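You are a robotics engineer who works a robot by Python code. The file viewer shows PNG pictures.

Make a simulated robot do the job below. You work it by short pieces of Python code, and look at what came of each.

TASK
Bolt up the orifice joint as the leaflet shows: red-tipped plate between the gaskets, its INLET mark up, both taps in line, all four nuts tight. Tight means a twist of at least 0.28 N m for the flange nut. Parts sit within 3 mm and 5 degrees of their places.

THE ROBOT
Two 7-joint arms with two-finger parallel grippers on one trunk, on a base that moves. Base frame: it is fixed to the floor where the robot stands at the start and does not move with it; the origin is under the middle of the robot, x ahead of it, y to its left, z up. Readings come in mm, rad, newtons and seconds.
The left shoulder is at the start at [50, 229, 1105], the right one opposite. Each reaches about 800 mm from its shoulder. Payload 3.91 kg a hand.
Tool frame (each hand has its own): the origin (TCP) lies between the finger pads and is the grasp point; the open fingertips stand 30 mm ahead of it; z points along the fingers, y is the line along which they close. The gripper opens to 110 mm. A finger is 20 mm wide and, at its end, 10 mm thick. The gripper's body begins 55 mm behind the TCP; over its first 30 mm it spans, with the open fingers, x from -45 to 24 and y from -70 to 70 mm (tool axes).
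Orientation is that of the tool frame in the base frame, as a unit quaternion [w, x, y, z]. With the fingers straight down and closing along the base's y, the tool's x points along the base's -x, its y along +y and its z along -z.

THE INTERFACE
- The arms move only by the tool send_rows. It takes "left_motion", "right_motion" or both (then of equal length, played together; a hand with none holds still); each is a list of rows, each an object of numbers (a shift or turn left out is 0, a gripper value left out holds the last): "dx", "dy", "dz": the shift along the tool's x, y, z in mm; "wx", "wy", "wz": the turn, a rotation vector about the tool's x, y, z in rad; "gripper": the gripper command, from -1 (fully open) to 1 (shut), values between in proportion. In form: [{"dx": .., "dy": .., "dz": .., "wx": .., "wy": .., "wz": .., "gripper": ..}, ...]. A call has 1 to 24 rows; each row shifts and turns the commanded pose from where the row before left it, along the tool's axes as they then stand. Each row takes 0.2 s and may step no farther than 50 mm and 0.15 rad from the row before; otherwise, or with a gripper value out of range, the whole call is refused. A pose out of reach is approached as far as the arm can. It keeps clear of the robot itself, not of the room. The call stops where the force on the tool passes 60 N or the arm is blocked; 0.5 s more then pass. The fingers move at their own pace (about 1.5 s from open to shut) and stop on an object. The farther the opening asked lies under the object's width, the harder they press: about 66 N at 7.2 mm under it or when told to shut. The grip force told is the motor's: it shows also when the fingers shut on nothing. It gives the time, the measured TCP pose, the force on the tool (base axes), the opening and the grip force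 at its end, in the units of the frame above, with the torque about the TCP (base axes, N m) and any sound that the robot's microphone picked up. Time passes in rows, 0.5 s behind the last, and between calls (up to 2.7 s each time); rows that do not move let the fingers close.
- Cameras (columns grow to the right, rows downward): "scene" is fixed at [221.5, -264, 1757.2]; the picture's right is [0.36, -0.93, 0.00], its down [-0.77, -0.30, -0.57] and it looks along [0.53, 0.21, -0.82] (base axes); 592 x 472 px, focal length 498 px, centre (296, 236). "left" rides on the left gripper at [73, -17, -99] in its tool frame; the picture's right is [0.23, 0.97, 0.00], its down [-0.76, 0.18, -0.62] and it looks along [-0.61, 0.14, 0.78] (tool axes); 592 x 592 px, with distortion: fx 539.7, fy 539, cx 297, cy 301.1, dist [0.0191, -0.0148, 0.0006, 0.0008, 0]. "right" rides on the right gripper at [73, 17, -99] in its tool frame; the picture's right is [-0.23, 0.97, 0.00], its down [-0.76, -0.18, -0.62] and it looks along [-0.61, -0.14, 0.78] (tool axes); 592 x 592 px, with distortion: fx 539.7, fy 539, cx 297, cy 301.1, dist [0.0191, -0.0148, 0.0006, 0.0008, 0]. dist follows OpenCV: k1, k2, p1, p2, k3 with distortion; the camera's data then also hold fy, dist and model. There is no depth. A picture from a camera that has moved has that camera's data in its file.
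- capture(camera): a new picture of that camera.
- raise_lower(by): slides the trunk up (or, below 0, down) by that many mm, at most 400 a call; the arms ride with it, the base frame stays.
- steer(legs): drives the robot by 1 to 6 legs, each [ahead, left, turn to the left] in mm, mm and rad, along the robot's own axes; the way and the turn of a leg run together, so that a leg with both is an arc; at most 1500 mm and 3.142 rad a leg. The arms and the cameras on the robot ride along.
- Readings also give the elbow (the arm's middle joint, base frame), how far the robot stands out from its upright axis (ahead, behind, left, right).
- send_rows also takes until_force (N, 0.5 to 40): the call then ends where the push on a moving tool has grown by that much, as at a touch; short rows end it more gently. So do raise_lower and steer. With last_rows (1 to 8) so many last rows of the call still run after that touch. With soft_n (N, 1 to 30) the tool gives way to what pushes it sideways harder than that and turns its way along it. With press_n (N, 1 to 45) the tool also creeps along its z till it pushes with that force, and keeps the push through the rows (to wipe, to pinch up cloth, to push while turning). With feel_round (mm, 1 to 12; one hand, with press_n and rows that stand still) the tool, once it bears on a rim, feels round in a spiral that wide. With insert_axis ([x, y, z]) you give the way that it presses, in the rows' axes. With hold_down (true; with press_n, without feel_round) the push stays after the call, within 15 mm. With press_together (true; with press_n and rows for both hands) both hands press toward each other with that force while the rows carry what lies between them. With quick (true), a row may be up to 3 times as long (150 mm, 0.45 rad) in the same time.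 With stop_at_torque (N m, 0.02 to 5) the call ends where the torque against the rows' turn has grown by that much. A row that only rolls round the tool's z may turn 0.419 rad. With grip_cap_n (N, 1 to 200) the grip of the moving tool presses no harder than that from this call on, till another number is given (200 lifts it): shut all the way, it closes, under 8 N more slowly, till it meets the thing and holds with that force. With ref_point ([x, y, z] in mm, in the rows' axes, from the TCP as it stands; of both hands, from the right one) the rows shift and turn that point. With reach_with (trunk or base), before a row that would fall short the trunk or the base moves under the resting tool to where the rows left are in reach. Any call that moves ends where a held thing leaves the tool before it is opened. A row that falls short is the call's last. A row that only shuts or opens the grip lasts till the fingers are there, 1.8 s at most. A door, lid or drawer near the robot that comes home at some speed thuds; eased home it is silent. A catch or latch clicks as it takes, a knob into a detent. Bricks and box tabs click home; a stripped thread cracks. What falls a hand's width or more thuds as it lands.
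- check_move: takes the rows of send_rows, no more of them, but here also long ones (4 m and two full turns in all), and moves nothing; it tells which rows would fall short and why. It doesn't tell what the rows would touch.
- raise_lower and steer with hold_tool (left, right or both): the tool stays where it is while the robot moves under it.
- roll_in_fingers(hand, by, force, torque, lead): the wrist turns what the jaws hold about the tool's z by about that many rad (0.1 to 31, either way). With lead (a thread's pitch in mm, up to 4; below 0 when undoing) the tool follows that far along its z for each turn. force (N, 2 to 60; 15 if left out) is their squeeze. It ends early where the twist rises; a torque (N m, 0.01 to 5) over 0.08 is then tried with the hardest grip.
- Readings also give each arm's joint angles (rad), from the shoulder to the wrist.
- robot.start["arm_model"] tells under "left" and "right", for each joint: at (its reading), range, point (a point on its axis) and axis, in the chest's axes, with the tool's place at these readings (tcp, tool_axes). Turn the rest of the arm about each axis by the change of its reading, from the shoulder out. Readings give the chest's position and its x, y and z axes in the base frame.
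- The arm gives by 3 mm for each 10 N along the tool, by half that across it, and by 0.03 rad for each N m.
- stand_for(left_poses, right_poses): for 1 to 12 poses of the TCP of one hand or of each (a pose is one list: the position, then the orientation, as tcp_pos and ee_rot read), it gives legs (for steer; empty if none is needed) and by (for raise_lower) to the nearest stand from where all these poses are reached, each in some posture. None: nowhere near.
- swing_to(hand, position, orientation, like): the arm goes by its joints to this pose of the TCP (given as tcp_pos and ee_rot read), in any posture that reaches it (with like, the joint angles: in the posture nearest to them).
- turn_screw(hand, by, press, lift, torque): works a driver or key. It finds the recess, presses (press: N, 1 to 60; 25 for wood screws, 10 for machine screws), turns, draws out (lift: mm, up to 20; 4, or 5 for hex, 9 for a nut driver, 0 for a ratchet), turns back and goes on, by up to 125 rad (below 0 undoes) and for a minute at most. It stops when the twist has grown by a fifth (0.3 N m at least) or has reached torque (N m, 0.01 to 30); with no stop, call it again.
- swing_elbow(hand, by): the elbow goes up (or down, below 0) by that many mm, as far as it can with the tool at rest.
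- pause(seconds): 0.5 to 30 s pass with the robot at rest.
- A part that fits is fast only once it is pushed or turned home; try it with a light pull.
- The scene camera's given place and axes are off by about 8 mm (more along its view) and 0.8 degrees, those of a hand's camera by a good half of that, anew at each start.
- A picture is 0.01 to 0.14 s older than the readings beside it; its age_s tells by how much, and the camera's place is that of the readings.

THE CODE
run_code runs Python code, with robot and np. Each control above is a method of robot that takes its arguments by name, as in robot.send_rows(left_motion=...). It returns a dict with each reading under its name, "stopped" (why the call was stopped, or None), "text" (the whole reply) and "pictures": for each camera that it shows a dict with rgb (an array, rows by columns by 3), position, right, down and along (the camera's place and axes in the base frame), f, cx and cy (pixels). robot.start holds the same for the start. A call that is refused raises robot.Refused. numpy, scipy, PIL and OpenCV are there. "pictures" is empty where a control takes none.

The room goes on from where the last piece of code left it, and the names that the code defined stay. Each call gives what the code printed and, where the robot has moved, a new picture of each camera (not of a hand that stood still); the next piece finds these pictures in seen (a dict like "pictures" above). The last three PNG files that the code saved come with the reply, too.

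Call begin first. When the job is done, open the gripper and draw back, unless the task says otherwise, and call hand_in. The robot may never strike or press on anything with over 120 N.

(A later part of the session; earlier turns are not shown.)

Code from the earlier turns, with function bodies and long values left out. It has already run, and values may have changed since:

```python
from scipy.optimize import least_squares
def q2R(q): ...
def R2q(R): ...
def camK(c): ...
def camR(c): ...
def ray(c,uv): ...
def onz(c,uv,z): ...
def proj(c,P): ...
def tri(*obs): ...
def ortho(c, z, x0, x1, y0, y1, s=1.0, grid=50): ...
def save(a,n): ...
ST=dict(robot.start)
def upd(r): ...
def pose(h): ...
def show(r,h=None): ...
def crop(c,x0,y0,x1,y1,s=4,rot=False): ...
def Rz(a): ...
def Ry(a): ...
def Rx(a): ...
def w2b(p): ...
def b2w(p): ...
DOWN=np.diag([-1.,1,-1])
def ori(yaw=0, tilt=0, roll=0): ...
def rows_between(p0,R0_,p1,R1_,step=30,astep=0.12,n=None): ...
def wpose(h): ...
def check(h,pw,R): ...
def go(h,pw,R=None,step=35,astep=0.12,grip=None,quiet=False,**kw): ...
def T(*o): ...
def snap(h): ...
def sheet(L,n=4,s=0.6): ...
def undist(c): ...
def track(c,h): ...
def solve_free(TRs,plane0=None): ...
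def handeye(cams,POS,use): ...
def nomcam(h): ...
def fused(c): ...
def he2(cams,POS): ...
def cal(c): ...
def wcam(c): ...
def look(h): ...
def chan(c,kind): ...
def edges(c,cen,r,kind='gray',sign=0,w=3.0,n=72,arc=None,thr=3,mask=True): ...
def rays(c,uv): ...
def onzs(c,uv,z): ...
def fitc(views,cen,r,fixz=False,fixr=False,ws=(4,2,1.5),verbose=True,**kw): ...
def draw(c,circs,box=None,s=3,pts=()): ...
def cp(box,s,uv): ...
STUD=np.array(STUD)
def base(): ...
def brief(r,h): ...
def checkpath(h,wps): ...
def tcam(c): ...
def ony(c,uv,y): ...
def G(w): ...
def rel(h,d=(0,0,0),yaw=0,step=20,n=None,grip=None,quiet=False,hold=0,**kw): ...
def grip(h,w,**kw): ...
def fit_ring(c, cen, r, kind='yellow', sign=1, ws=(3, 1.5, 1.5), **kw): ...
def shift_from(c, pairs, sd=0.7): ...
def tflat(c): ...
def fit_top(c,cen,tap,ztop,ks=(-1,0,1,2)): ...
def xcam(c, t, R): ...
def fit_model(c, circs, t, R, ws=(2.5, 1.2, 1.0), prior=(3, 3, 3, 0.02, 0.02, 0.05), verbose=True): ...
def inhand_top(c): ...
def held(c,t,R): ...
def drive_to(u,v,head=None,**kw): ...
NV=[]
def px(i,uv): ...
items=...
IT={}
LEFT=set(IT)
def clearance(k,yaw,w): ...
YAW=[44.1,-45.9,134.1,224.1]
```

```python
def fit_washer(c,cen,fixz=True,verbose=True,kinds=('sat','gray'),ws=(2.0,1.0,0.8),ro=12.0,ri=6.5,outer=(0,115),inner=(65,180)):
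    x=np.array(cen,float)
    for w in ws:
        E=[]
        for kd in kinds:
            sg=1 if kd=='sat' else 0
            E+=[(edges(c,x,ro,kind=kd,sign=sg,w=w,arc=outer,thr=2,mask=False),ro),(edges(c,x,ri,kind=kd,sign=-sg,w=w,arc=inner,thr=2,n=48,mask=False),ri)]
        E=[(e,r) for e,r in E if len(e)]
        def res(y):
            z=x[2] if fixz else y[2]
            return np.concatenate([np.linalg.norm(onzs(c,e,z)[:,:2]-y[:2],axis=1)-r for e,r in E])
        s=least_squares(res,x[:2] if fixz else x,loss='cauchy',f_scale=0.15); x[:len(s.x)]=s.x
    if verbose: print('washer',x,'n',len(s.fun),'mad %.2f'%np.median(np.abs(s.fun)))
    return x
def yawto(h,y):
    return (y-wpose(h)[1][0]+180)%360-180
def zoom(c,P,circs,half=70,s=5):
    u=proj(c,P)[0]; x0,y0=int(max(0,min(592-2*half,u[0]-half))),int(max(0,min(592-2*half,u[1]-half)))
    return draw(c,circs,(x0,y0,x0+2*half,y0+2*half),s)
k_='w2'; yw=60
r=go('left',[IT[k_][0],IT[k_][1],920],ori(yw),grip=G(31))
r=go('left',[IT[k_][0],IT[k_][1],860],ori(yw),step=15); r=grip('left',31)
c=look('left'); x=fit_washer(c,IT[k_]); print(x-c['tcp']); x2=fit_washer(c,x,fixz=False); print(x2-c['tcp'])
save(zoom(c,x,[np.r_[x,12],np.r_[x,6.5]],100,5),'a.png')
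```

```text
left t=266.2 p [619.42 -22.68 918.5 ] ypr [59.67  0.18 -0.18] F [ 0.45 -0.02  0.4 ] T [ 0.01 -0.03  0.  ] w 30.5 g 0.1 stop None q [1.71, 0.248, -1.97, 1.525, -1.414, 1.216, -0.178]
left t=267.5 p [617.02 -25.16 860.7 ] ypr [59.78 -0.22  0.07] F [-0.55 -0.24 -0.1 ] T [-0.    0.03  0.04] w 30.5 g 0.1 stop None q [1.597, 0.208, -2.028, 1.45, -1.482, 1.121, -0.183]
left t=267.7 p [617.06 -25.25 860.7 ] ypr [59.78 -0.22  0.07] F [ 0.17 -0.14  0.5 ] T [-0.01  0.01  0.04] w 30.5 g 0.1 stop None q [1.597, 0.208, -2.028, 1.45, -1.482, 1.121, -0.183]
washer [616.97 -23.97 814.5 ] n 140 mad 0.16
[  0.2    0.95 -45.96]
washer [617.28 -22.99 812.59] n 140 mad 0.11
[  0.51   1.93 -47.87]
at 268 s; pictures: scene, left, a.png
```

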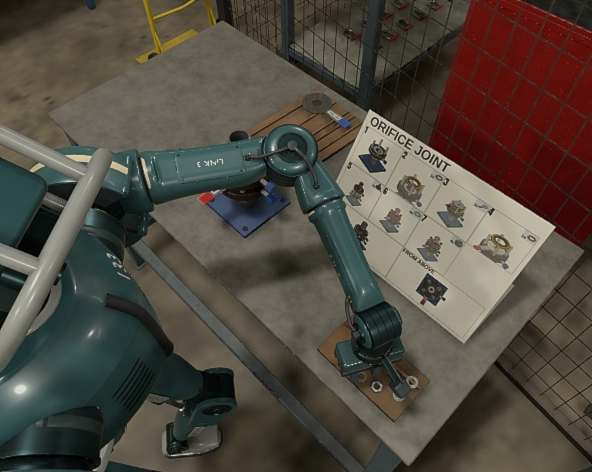

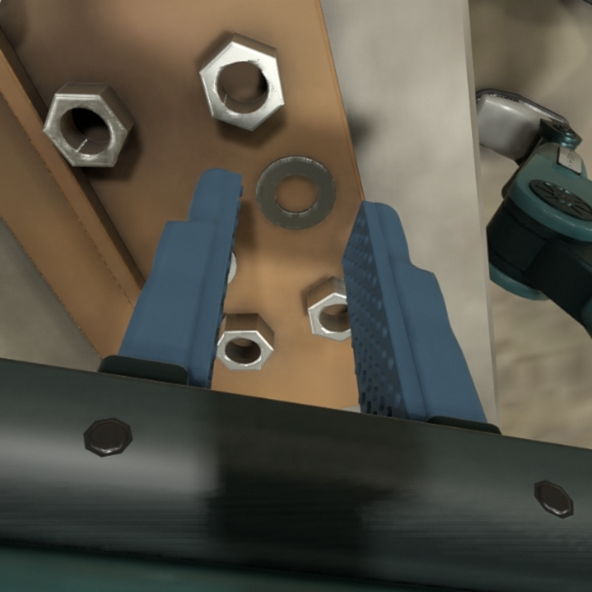

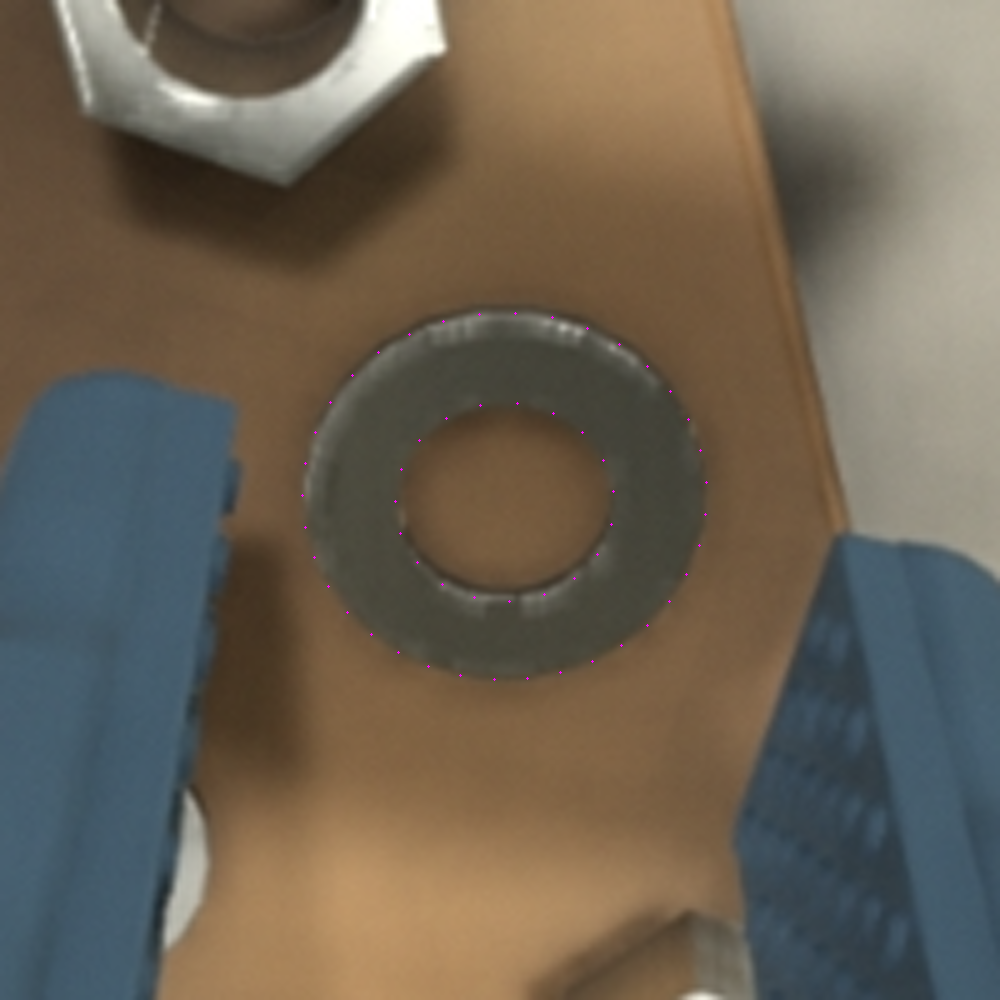

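```python
print(b2w(ST['left_elbow']))
r=rel('left',(0.3,1.1,-14.5),step=5,hold=1)
r=rel('left',(0,0,-6),step=0.4,until_force=2.0)
c=look('left'); print(c['tcp']); x=fit_washer(tflat(c),[0,0,-27.4]); 
r=rel('left',(0,0,0.2),hold=1)
r=grip('left',0,grip_cap_n=25)
c1=look('left'); x=fit_washer(tflat(c1),[0,0,-27.5])
r=rel('left',(0,0,25),step=4,hold=2)
c2=look('left'); x=fit_washer(tflat(c2),[0,0,-27.5])
save(np.hstack([zoom(tflat(k),x,[np.r_[x,12],np.r_[x,6.5]],70,4) for k in (c,c1,c2)]),'a.png')
```

```text
[ 690.11  237.29 1178.6 ]
left t=268.7 p [617.22 -23.87 844.9 ] ypr [59.89 -0.44  0.14] F [-0.09  0.94  0.1 ] T [ 0.03 -0.01  0.03] w 30.5 g 0.0 stop None q [1.569, 0.202, -2.04, 1.435, -1.501, 1.1, -0.183]
left t=271.9 p [617.08 -23.82 842.  ] ypr [59.89 -0.25 -0.04] F [ 0.38 -0.38  0.3 ] T [-0.01 -0.   -0.04] w 30.5 g 0.0 stop stopped in row 13 (left hand): the force on the tool changed by as much as was asked; the commanded pose now lies on the row's line, as far along as the tool got q [1.562, 0.201, -2.044, 1.431, -1.506, 1.094, -0.182]
    ["stopped in row 13 (left hand): the force on the tool changed by as much as was asked; the commanded pose now lies on the row's line, as far along as the tool got"]
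[617.49 -23.77 841.9 ]
washer [ -0.72  -0.54 -27.4 ] n 130 mad 0.19
left t=272.4 p [617.12 -23.91 842.  ] ypr [59.89 -0.36 -0.  ] F [-0.55 -0.24 -0.2 ] T [-0.01 -0.02  0.02] w 30.5 g 0.0 stop None q [1.562, 0.201, -2.042, 1.429, -1.506, 1.094, -0.183]
left t=273.9 p [616.96 -23.55 842.1 ] ypr [59.89 -0.33  0.47] F [-0.13  0.05  0.9 ] T [0.02 0.02 0.03] w 21.4 g 19.7 stop None q [1.562, 0.201, -2.04, 1.428, -1.501, 1.1, -0.187]
washer [ -0.54  -0.6  -27.5 ] n 114 mad 0.18
left t=275.9 p [616.57 -23.39 866.2 ] ypr [59.89 -0.15  0.29] F [0.01 0.22 0.  ] T [-0.    0.01 -0.01] w 21.4 g 19.9 stop None q [1.607, 0.218, -2.016, 1.466, -1.477, 1.138, -0.182]
washer [ -0.69  -0.56 -27.5 ] n 128 mad 0.18
at 276 s; pictures: scene, left, a.png
```

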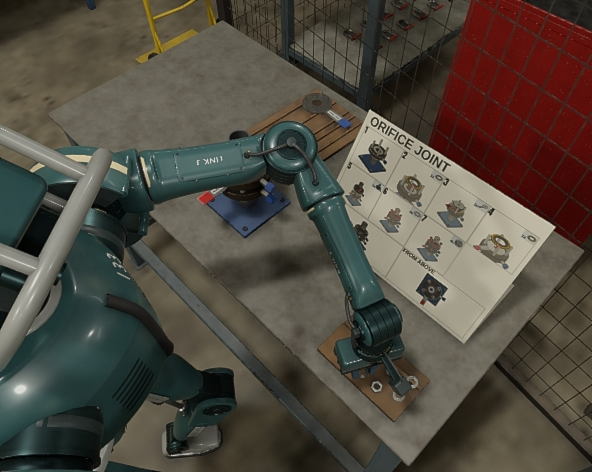

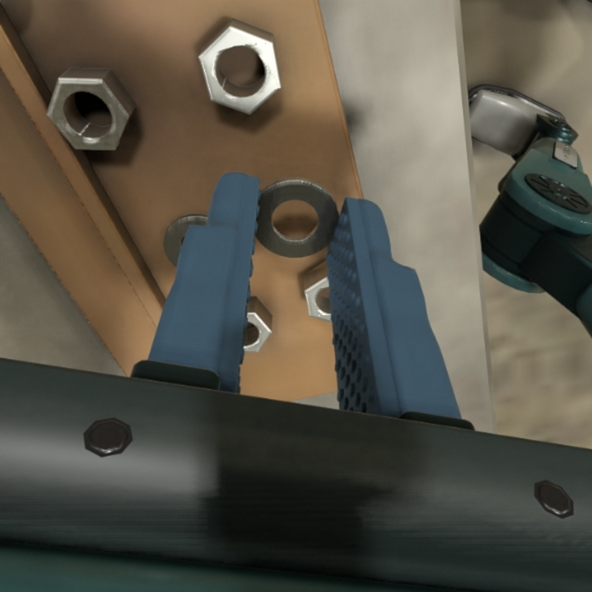

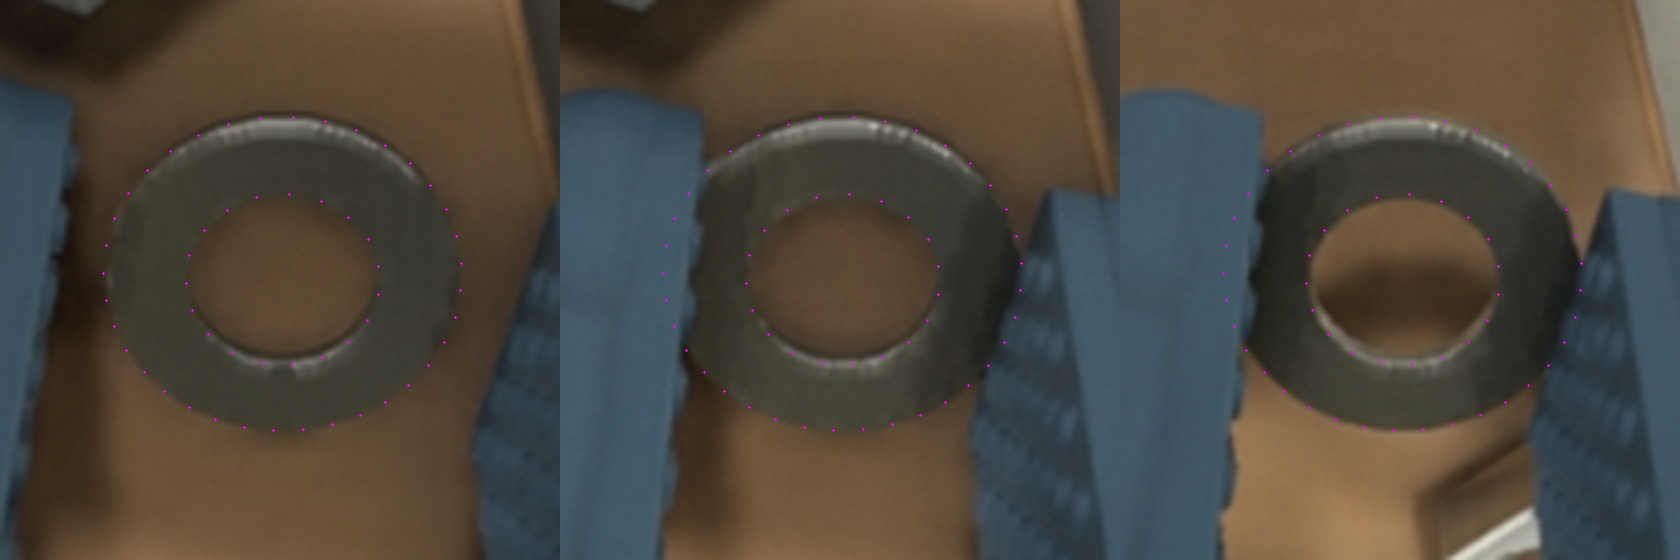

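```python
WH=np.array([-0.35,-0.55,-28.5])
def over_stud(i,yaw,z,hold_off,zhigh=1075):
    s=STUD[i]; o=Rz(np.radians(yaw))@np.r_[hold_off[:2],0]; t=s[:2]-o[:2]
    p,e=wpose('left')
    if np.linalg.norm(p[:2]-t)>60:
        go('left',[p[0],p[1]+(30 if p[1]<150 else 0),960 if p[1]<150 else zhigh],None,quiet=True)
        y0=e[0] if e[0]>-100 else e[0]+360
        if p[1]<150: go('left',[690,230,zhigh],ori((y0+yaw)/2),quiet=True)
        elif abs(y0-yaw)>120: go('left',[(p[0]+t[0])/2,(p[1]+t[1])/2,zhigh],ori((y0+yaw)/2),quiet=True)
    go('left',[t[0],t[1],zhigh],ori(yaw),quiet=True)
    return go('left',[t[0],t[1],z],ori(yaw),step=15)
def fit_stud(c,i,verbose=True):
    # top face of the stud, radius about 5
    x=fitc([c],STUD[i],5.0,kind='gray',sign=0,fixz=True,ws=(2.0,0.8,0.6),thr=1.0,n=48,verbose=verbose); return x
def heldpos(c,off): return c['tcp']+c['Rt']@DOWN@off
r=over_stud(0,YAW[0],1024,WH)
c=look('left'); x=fit_washer(tflat(c),[0,0,-27.5]); s=fit_stud(c,0); print(heldpos(c,WH), s[:2]-heldpos(c,WH)[:2])
save(zoom(c,(s[:3]+heldpos(c,WH))/2,[s,np.r_[heldpos(c,WH),12]],90,6),'a.png')
```

```text
left t=282.3 p [ 722.66  424.07 1024.6 ] ypr [43.93  0.21 -0.15] F [-0.07 -0.58 -0.2 ] T [ 0.01 -0.02 -0.01] w 21.4 g 19.9 stop None q [2.012, 1.878, -1.787, 2.25, -1.545, 1.812, -1.285]
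washer [ -0.36  -0.54 -27.5 ] n 124 mad 0.19
circle [722.86 422.66 961.18   6.  ] n [48] mad 0.09
[722.93 423.37 996.23] [-0.07 -0.71]
at 282 s; pictures: scene, left, a.png
```

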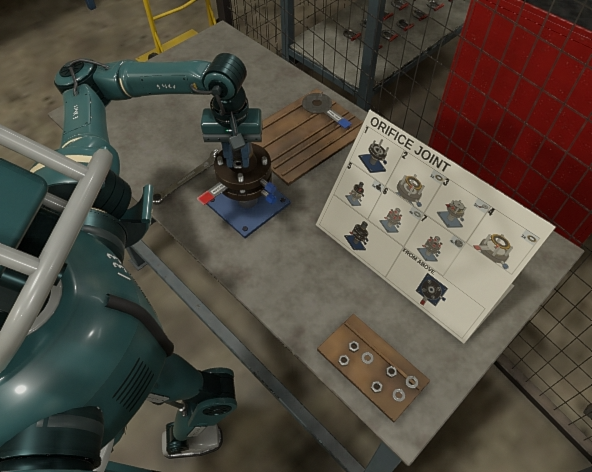

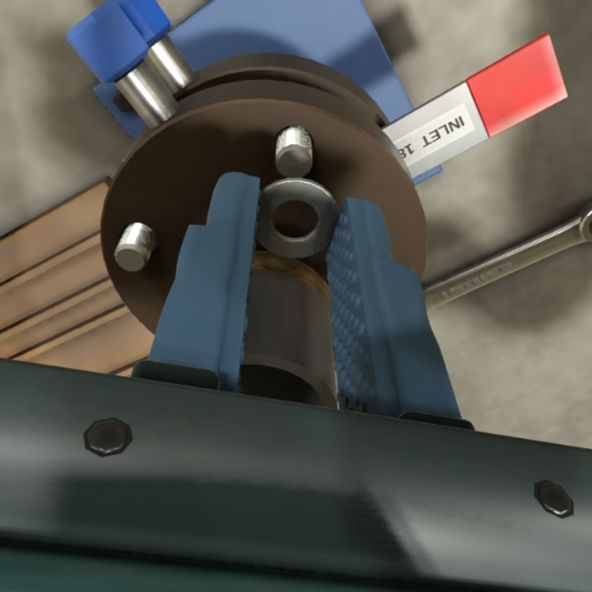

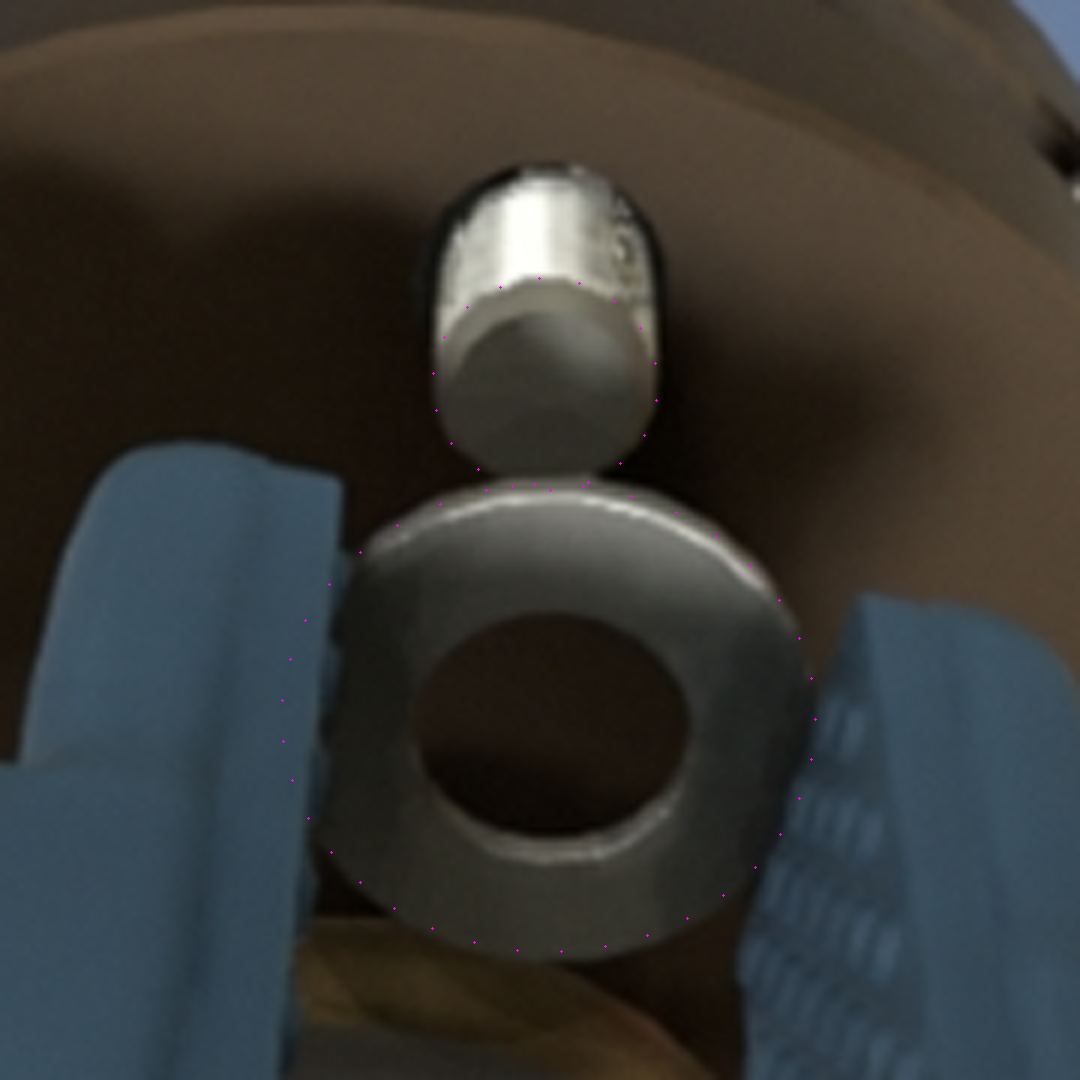

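```python
def fit_stud(c,i,verbose=True):
    return fitc([c],np.r_[STUD[i][:2],960.25],6.0,kind='gray',sign=0,fixz=True,fixr=True,ws=(2.0,0.8,0.6),thr=1.0,n=48,verbose=verbose)
def wash_inhand(c,z=-28.5):
    tc=tflat(c); x=np.array([0,-0.5,z])
    for w in (1.5,0.8,0.6):
        E=[(edges(tc,x,12.1,kind=kd,sign=sg,w=w,arc=a,thr=1.5,mask=False),12.1) for kd,sg in(('sat',0),('gray',0)) for a in((0,45),(135,180))]+[(edges(tc,x,6.2,kind=kd,sign=0,w=w,thr=1.5,n=48,mask=False),6.2) for kd in('sat','gray')]
        E=[(e,r) for e,r in E if len(e)]
        s=least_squares(lambda y:np.concatenate([np.linalg.norm(onzs(tc,e,z)[:,:2]-y,axis=1)-r for e,r in E]),x[:2],loss='cauchy',f_scale=0.2); x[:2]=s.x
    return x
WH=wash_inhand(c); print(WH)
s=fit_stud(c,0); d=s[:2]-heldpos(c,WH)[:2]; print(d)
r=rel('left',(d[0],d[1],-30.5),step=5,hold=2)
c=look('left'); hp=heldpos(c,WH); print(hp)
save(zoom(c,hp,[np.r_[STUD[0],5],np.r_[hp[:2],STUD[0][2],5]],70,7),'a.png')
```

```text
[ -0.06  -0.38 -28.5 ]
circle [723.07 422.99 960.25   6.  ] n [48] mad 0.08
[ 0.05 -0.7 ]
left t=284.2 p [723.35 422.51 993.5 ] ypr [44.17  0.09 -0.13] F [0.27 0.12 0.1 ] T [-0.01 -0.02  0.01] w 21.4 g 19.9 stop None q [1.953, 1.89, -1.854, 2.255, -1.613, 1.707, -1.297]
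[723.98 422.2  965.04]
at 284 s; pictures: scene, left, a.png
```

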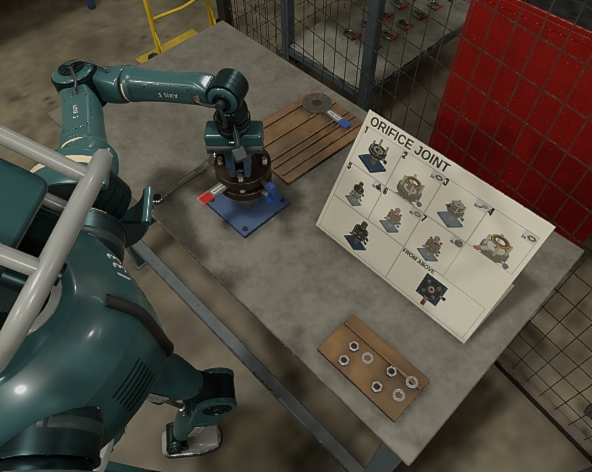

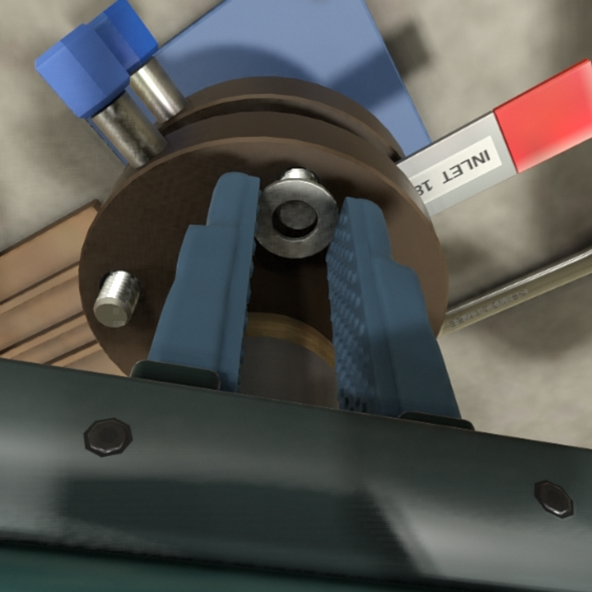

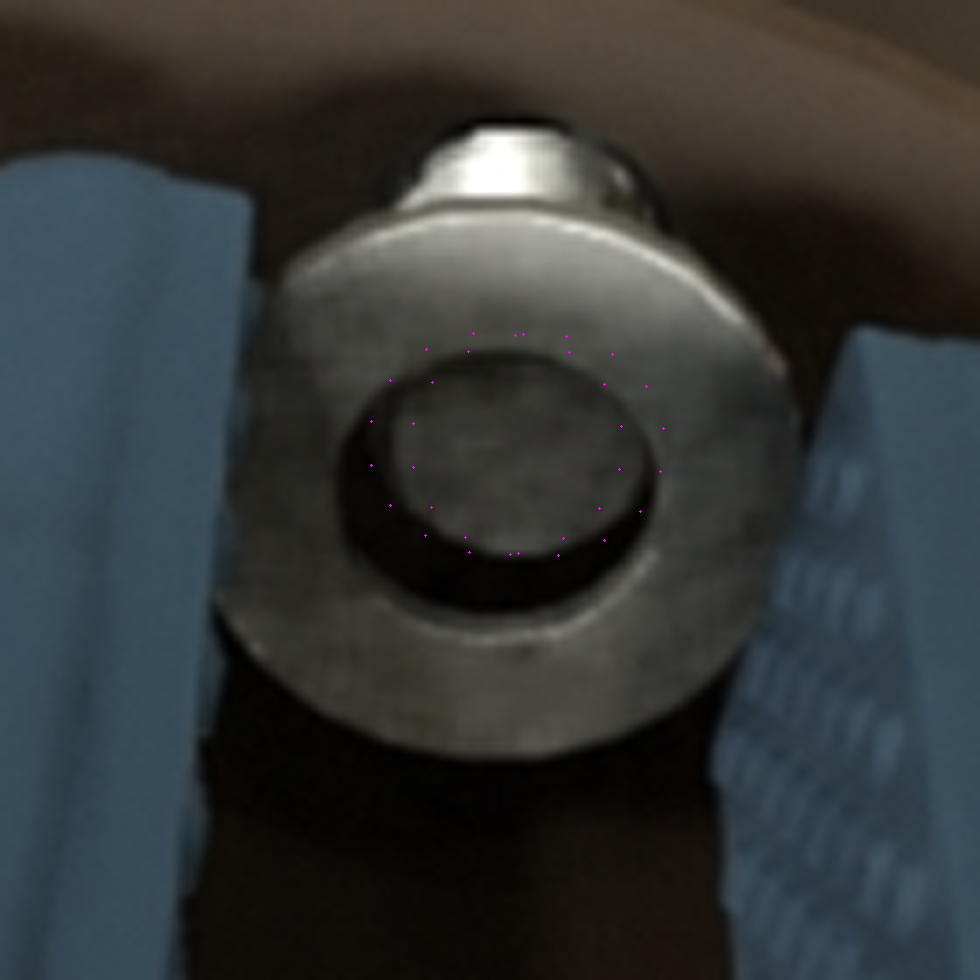

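```python
def stud_through(c,i,hp,arc=(0,95)):
    x=np.r_[hp[:2],961.25]
    for w in (1.3,0.7,0.5):
        e=edges(c,x,5.05,kind='gray',sign=-1,w=w,arc=arc,thr=1.0,n=60,mask=False)
        if len(e)<6: return None
        s=least_squares(lambda y:np.linalg.norm(onzs(c,e,x[2])[:,:2]-y,axis=1)-5.05,x[:2],loss='cauchy',f_scale=0.1); x[:2]=s.x
    print('stud through',x,len(e),'mad %.2f'%np.median(np.abs(s.fun)))
    return x
x=stud_through(c,0,hp); d=x[:2]-hp[:2]; print(d)
r=rel('left',(d[0],d[1],-0.5),hold=2)
c=look('left'); hp=heldpos(c,WH); print(hp); x=stud_through(c,0,hp); print(x-hp)
save(zoom(c,hp,[np.r_[x,5]],70,7),'a.png')
```

```text
stud through [723.16 422.64 961.25] 31 mad 0.05
[-0.82  0.44]
left t=284.9 p [722.85 423.39 992.7 ] ypr [44.17  0.09 -0.13] F [-0.53  0.2   0.8 ] T [ 0.   -0.01  0.04] w 21.4 g 19.8 stop None q [1.951, 1.894, -1.854, 2.258, -1.614, 1.705, -1.297]
[723.04 423.29 964.13]
stud through [723.1  423.04 961.25] 32 mad 0.02
[ 0.05 -0.25 -2.88]
at 285 s; pictures: scene, a.png
```

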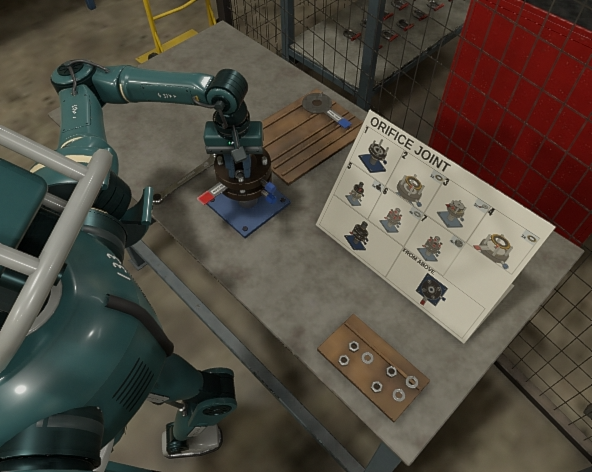

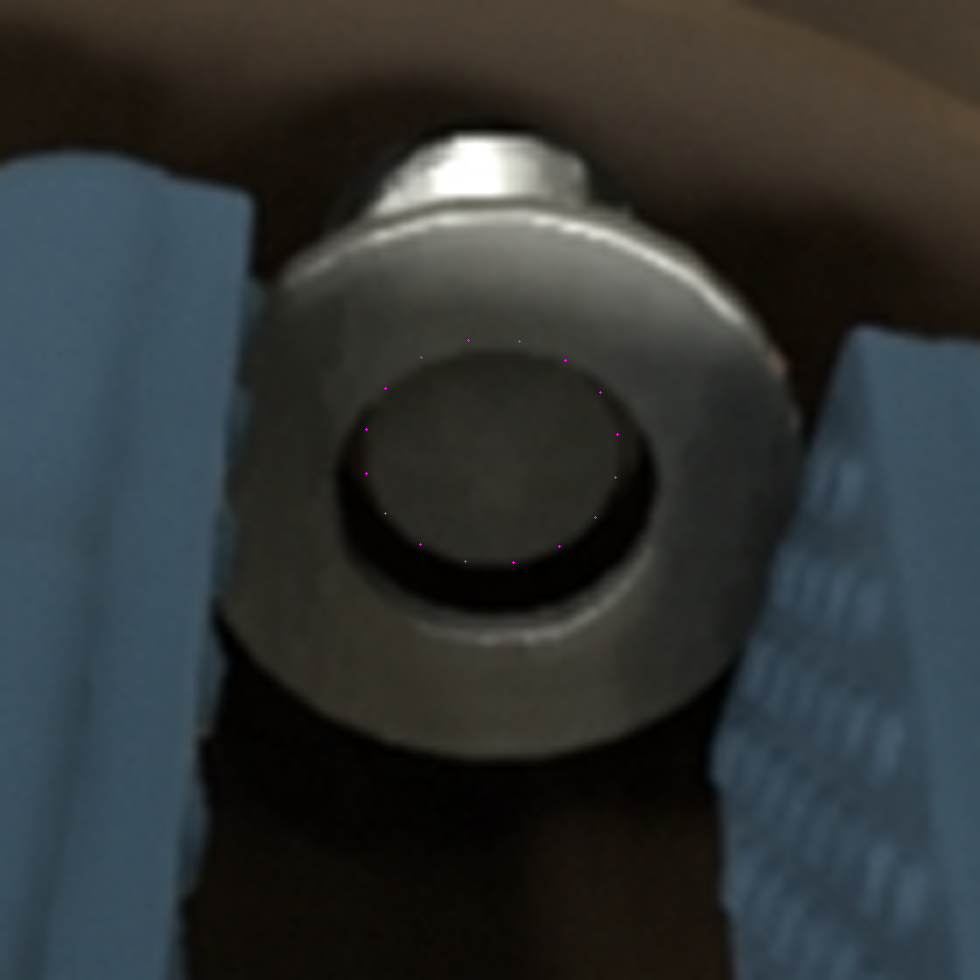

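```python
r=rel('left',(0.03,-0.15,-6),step=0.4,until_force=2.0)
c1=look('left')
if not r['stopped']:
    r=rel('left',(0,0,-11),step=0.5,until_force=2.5)
c=look('left'); hp=heldpos(c,WH); print(hp)
save(np.hstack([zoom(k,heldpos(k,WH),[],70,5) for k in(c1,c)]),'a.png')
```

```text
left t=288.3 p [722.93 423.96 985.9 ] ypr [44.17  0.09 -0.13] F [ 0.76  0.99 -1.  ] T [-0.    0.01 -0.01] w 21.4 g 19.8 stop None q [1.939, 1.895, -1.868, 2.258, -1.628, 1.682, -1.299]
left t=292.6 p [722.74 422.9  978.6 ] ypr [44.17  0.09 -0.13] F [0.03 0.67 0.9 ] T [-0.    0.01  0.02] w 21.4 g 19.6 stop stopped in row 19 (left hand): the force on the tool changed by as much as was asked; the commanded pose now lies on the row's line, as far along as the tool got q [1.923, 1.897, -1.885, 2.257, -1.646, 1.655, -1.3]
    ["stopped in row 19 (left hand): the force on the tool changed by as much as was asked; the commanded pose now lies on the row's line, as far along as the tool got"]
[723.47 422.43 949.27]
at 293 s; pictures: scene, left, a.png
```

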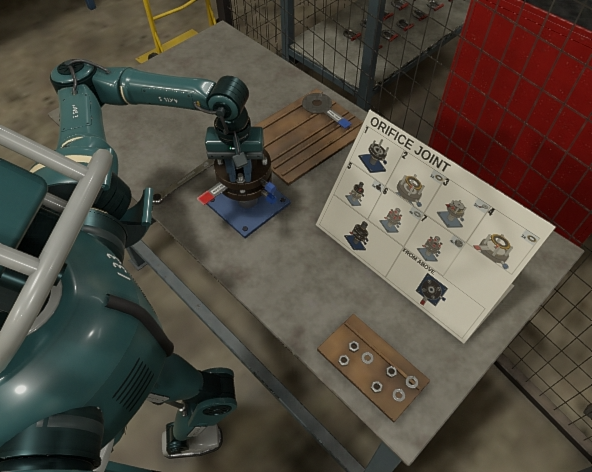

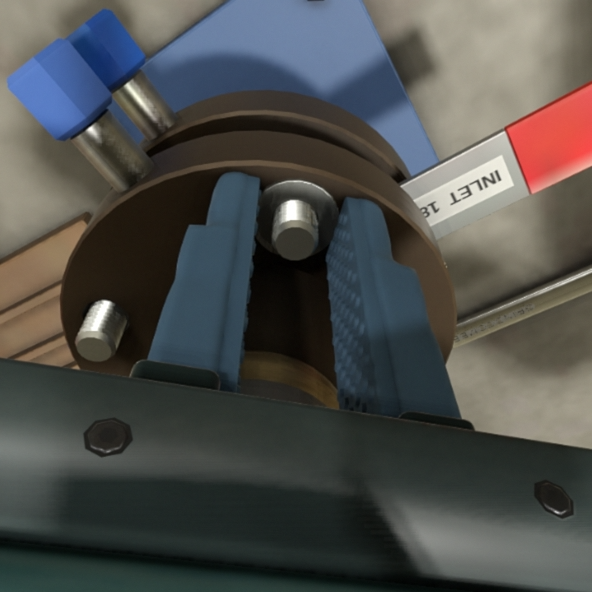

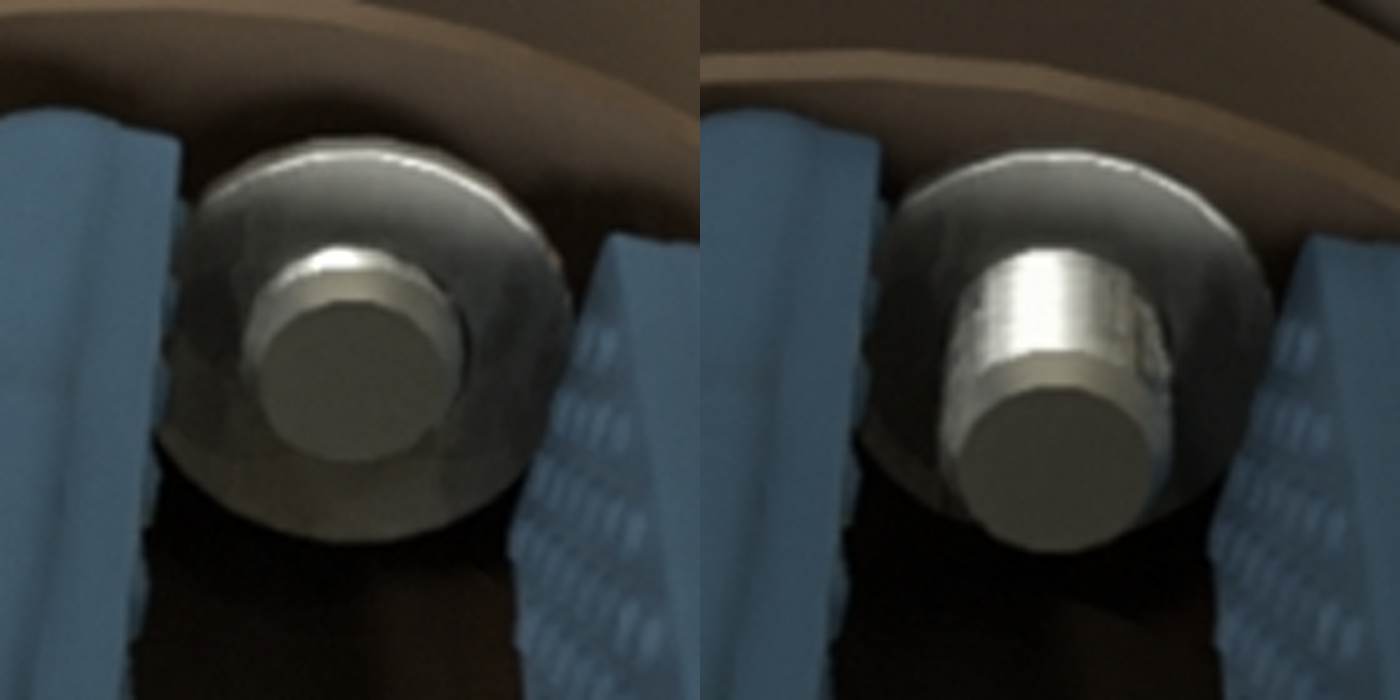

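```python
def cur_yaw():
    e=wpose('left')[1][0]; return e if e>-100 else e+360
def to_tray(p,yaw,z=860,w=31):
    q,e=wpose('left'); y0=cur_yaw()
    if q[1]>150:
        go('left',[q[0],q[1],1075],ori(y0),quiet=True)
        go('left',[690,230,1075],ori((y0+yaw)/2),quiet=True)
    go('left',[p[0],p[1],930],ori(yaw),grip=G(w),quiet=True)
    r=go('left',[p[0],p[1],z],ori(yaw),step=15,quiet=True); return grip('left',w)
def pick_washer(k,yaw,w=31,xoff=0,dz=0):
    global WH
    o=Rz(np.radians(yaw))@np.array([xoff,-0.45,0])
    to_tray(IT[k]-o,yaw,860+dz,w)
    c=look('left'); x=fit_washer(c,IT[k]-[0,0,0.5]); d=x-o-c['tcp']; print('off',d)
    if np.linalg.norm(d[:2])>3: print('TOO FAR'); return c
    r=rel('left',(d[0],d[1],d[2]+31.3),step=4,hold=1,until_force=2.5)
    if r['stopped']: return look('left')
    r=rel('left',(0,0,-6),step=0.4,until_force=2.0)
    c=look('left'); print(c['tcp'])
    if abs(c['tcp'][2]-841.9-dz)>1.3: print('HEIGHT?'); return c
    rel('left',(0,0,0.2),hold=1,quiet=True)
    r=grip('left',0,grip_cap_n=25)
    r=rel('left',(0,0,25),step=4,hold=2)
    c2=look('left'); x0=fit_washer(tflat(c2),[xoff,-0.5,-27.8]); WH=wash_inhand(c2,x0=x0); print('WH',WH)
    save(np.hstack([zoom(tflat(k_),WH,[np.r_[WH,12.1],np.r_[WH,6.2]],70,4) for k_ in (c,c2)]),'a.png')
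    LEFT.discard(k)
    return c2
def wash_inhand(c,z=-28.5,x0=(0,-0.5)):
    tc=tflat(c); x=np.array([x0[0],x0[1],z])
    for w in (1.5,0.8,0.6):
        E=[(edges(tc,x,12.1,kind=kd,sign=sg,w=w,arc=a,thr=1.5,mask=False),12.1) for kd,sg in(('sat',0),('gray',0)) for a in((0,45),(135,180))]+[(edges(tc,x,6.2,kind=kd,sign=0,w=w,thr=1.5,n=48,mask=False),6.2) for kd in('sat','gray')]
        E=[(e,r) for e,r in E if len(e)]
        s=least_squares(lambda y:np.concatenate([np.linalg.norm(onzs(tc,e,z)[:,:2]-y,axis=1)-r for e,r in E]),x[:2],loss='cauchy',f_scale=0.2); x[:2]=s.x
    return x
r=grip('left',30); r=rel('left',(0,0,30),step=6); LEFT.discard('w2')
c=look('left'); save(zoom(c,STUD[0],[],70,5),'b.png')
c=pick_washer('w3',150)
```

```text
left t=293.1 p [722.74 422.9  978.6 ] ypr [44.17  0.09 -0.13] F [ 0.38 -0.38  0.8 ] T [-0.01 -0.   -0.01] w 30.7 g 0.1 stop None q [1.923, 1.895, -1.885, 2.257, -1.646, 1.655, -1.3]
left t=294.5 p [ 723.11  424.04 1008.5 ] ypr [44.17  0.07 -0.25] F [-0.28 -1.11  0.1 ] T [ 0.   -0.03 -0.02] w 30.7 g 0.1 stop None q [1.946, 1.885, -1.792, 2.257, -1.574, 1.747, -1.292]
left t=301.8 p [639.62 -99.02 859.6 ] ypr [150.19  -0.05   0.1 ] F [-0.18 -0.08  1.1 ] T [-0.01 -0.02 -0.02] w 30.7 g 0.2 stop None q [1.463, 0.012, -1.848, 0.99, -1.51, 1.276, 1.159]
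washer [640.13 -99.39 814.  ] n 153 mad 0.17
off [ -0.79  -0.94 -46.17]
left t=303.0 p [ 638.79 -101.35  844.2 ] ypr [150.19  -0.05   0.1 ] F [-0.01 -0.22 -0.2 ] T [ 0.01  0.   -0.01] w 30.7 g 0.0 stop None q [1.431, -0.005, -1.859, 0.953, -1.52, 1.255, 1.147]
left t=305.7 p [ 637.75 -100.49  842.5 ] ypr [150.19  -0.05   0.1 ] F [0.15 0.4  0.1 ] T [0.01 0.04 0.  ] w 30.7 g 0.1 stop stopped in row 11 (left hand): the force on the tool changed by as much as was asked; the commanded pose now lies on the row's line, as far along as the tool got q [1.426, -0.009, -1.861, 0.948, -1.522, 1.251, 1.145]
    ["stopped in row 11 (left hand): the force on the tool changed by as much as was asked; the commanded pose now lies on the row's line, as far along as the tool got"]
[ 638.57 -100.13  842.14]
left t=307.7 p [ 638.07 -100.47  842.6 ] ypr [150.19  -0.05   0.1 ] F [ 0.12 -0.27 -0.8 ] T [ 0.02  0.02 -0.02] w 21.6 g 19.7 stop None q [1.426, -0.007, -1.861, 0.948, -1.522, 1.251, 1.145]
left t=309.7 p [ 639.59 -100.45  866.9 ] ypr [150.03  -0.15   0.05] F [-1.2   0.24  0.7 ] T [-0.01  0.01  0.  ] w 21.6 g 19.4 stop None q [1.475, 0.014, -1.841, 1.0, -1.508, 1.286, 1.164]
washer [ -1.14  -0.54 -27.8 ] n 130 mad 0.25
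WH [ -0.82  -0.39 -28.5 ]
at 310 s; pictures: scene, left, b.png, a.png
```

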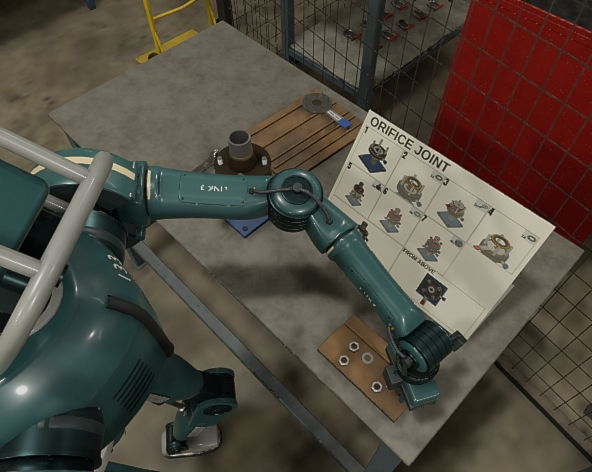

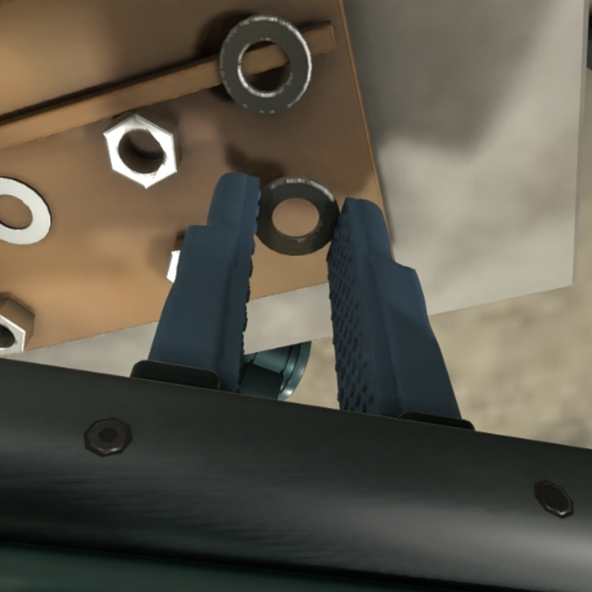

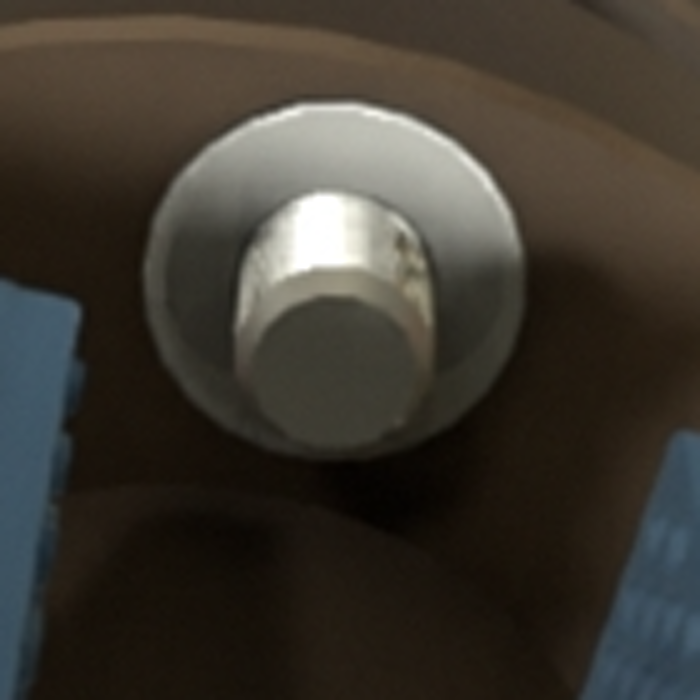

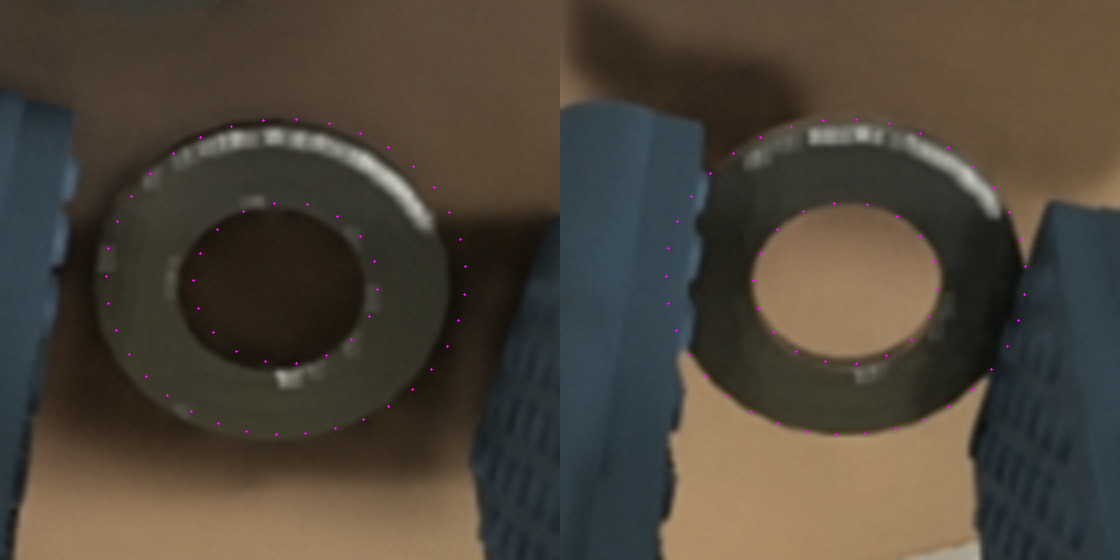

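```python
def align_washer(i,yaw):
    global WH
    r=over_stud(i,yaw,1024,WH)
    c0=look('left'); WH=wash_inhand(c0,x0=WH); s=fit_stud(c0,i); hp=heldpos(c0,WH); d=s[:2]-hp[:2]; print('WH',WH,'d',d)
    if np.linalg.norm(d)>3: print('FAR'); return None
    r=rel('left',(d[0],d[1],965.3-hp[2]),step=5,hold=2,quiet=True)
    ims=[zoom(c0,(s[:3]+hp)/2,[s,np.r_[hp,12]],70,4)]
    for it in range(3):
        c=look('left'); hp=heldpos(c,WH); x=stud_through(c,i,hp)
        ims.append(zoom(c,hp,[np.r_[hp[:2],961.25,5]] if x is None else [np.r_[x,5]],70,4))
        if x is None: break
        d=x[:2]-hp[:2]; print(hp,d)
        if np.linalg.norm(d)<0.35 or it==2: break
        rel('left',(d[0],d[1],-0.3),hold=2,quiet=True)
    save(np.hstack(ims),'a.png'); return d
def lower_washer(d):
    r=rel('left',(d[0]*0.6,d[1]*0.6,-7),step=0.4,until_force=2.0)
    if not r['stopped']: r=rel('left',(0,0,-11),step=0.5,until_force=2.5)
    c=look('left'); hp=heldpos(c,WH); print('washer at',hp)
    if hp[2]<950.8:
        grip('left',30); rel('left',(0,0,30),step=6); c2=look('left')
        save(np.hstack([zoom(c,hp,[],70,4),zoom(c2,hp,[],70,4)]),'b.png'); return True
    save(zoom(c,hp,[],70,6),'b.png'); return False
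d=align_washer(3,YAW[3])
```

```text
left t=316.8 p [ 789.88  491.49 1022.  ] ypr [-135.83   -0.25   -0.07] F [ 0.23  0.21 -1.2 ] T [-0.01 -0.   -0.01] w 21.6 g 19.9 stop None q [1.838, 1.883, -1.642, 1.939, -1.585, 1.772, 1.527]
circle [793.07 493.2  960.25   6.  ] n [48] mad 0.19
WH [ -0.45  -0.28 -28.5 ] d [1.58 0.9 ]
stud through [796.78 493.95 961.25] 19 mad 0.13
[795.15 493.31 967.39] [1.63 0.64]
stud through [797.97 492.78 961.25] 18 mad 0.15
[796.89 492.56 966.29] [1.07 0.22]
stud through [798.33 494.1  961.25] 19 mad 0.18
[797.09 493.07 966.03] [1.24 1.03]
at 320 s; pictures: scene, left
```

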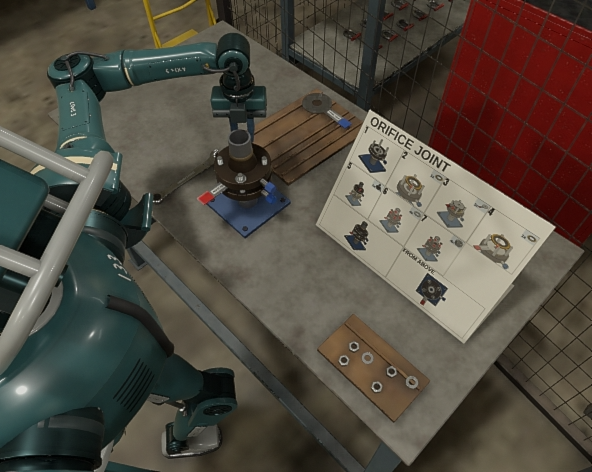

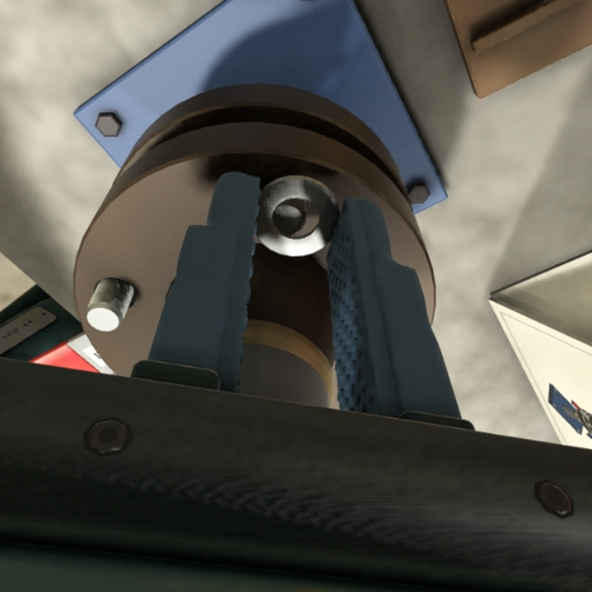

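```python
c=look('left'); hp=heldpos(c,WH); d=STUD[3][:2]-hp[:2]; print(d)
r=rel('left',(d[0],d[1],-0.8),hold=3)
c=look('left'); hp=heldpos(c,WH); print(hp)
def zoom(c,P,circs,half=70,s=5,gamma=1.0):
    u=proj(c,P)[0]; x0,y0=int(max(0,min(592-2*half,u[0]-half))),int(max(0,min(592-2*half,u[1]-half)))
    if gamma!=1: c=dict(c); c['rgb']=(255*(c['rgb']/255.)**gamma).astype(np.uint8)
    return draw(c,circs,(x0,y0,x0+2*half,y0+2*half),s)
save(zoom(c,hp,[np.r_[hp[:2],961.25,5],np.r_[hp,12.1]],55,9,0.7),'a.png')
```

```text
[-3.92 -1.43]
left t=320.8 p [792.94 490.76 993.8 ] ypr [-135.83    0.34   -0.06] F [ 0.19  0.3  -0.2 ] T [0.01 0.01 0.01] w 21.6 g 20.5 stop None q [1.792, 1.892, -1.702, 1.934, -1.602, 1.672, 1.515]
[793.25 490.99 965.69]
at 321 s; pictures: scene, left, a.png
```

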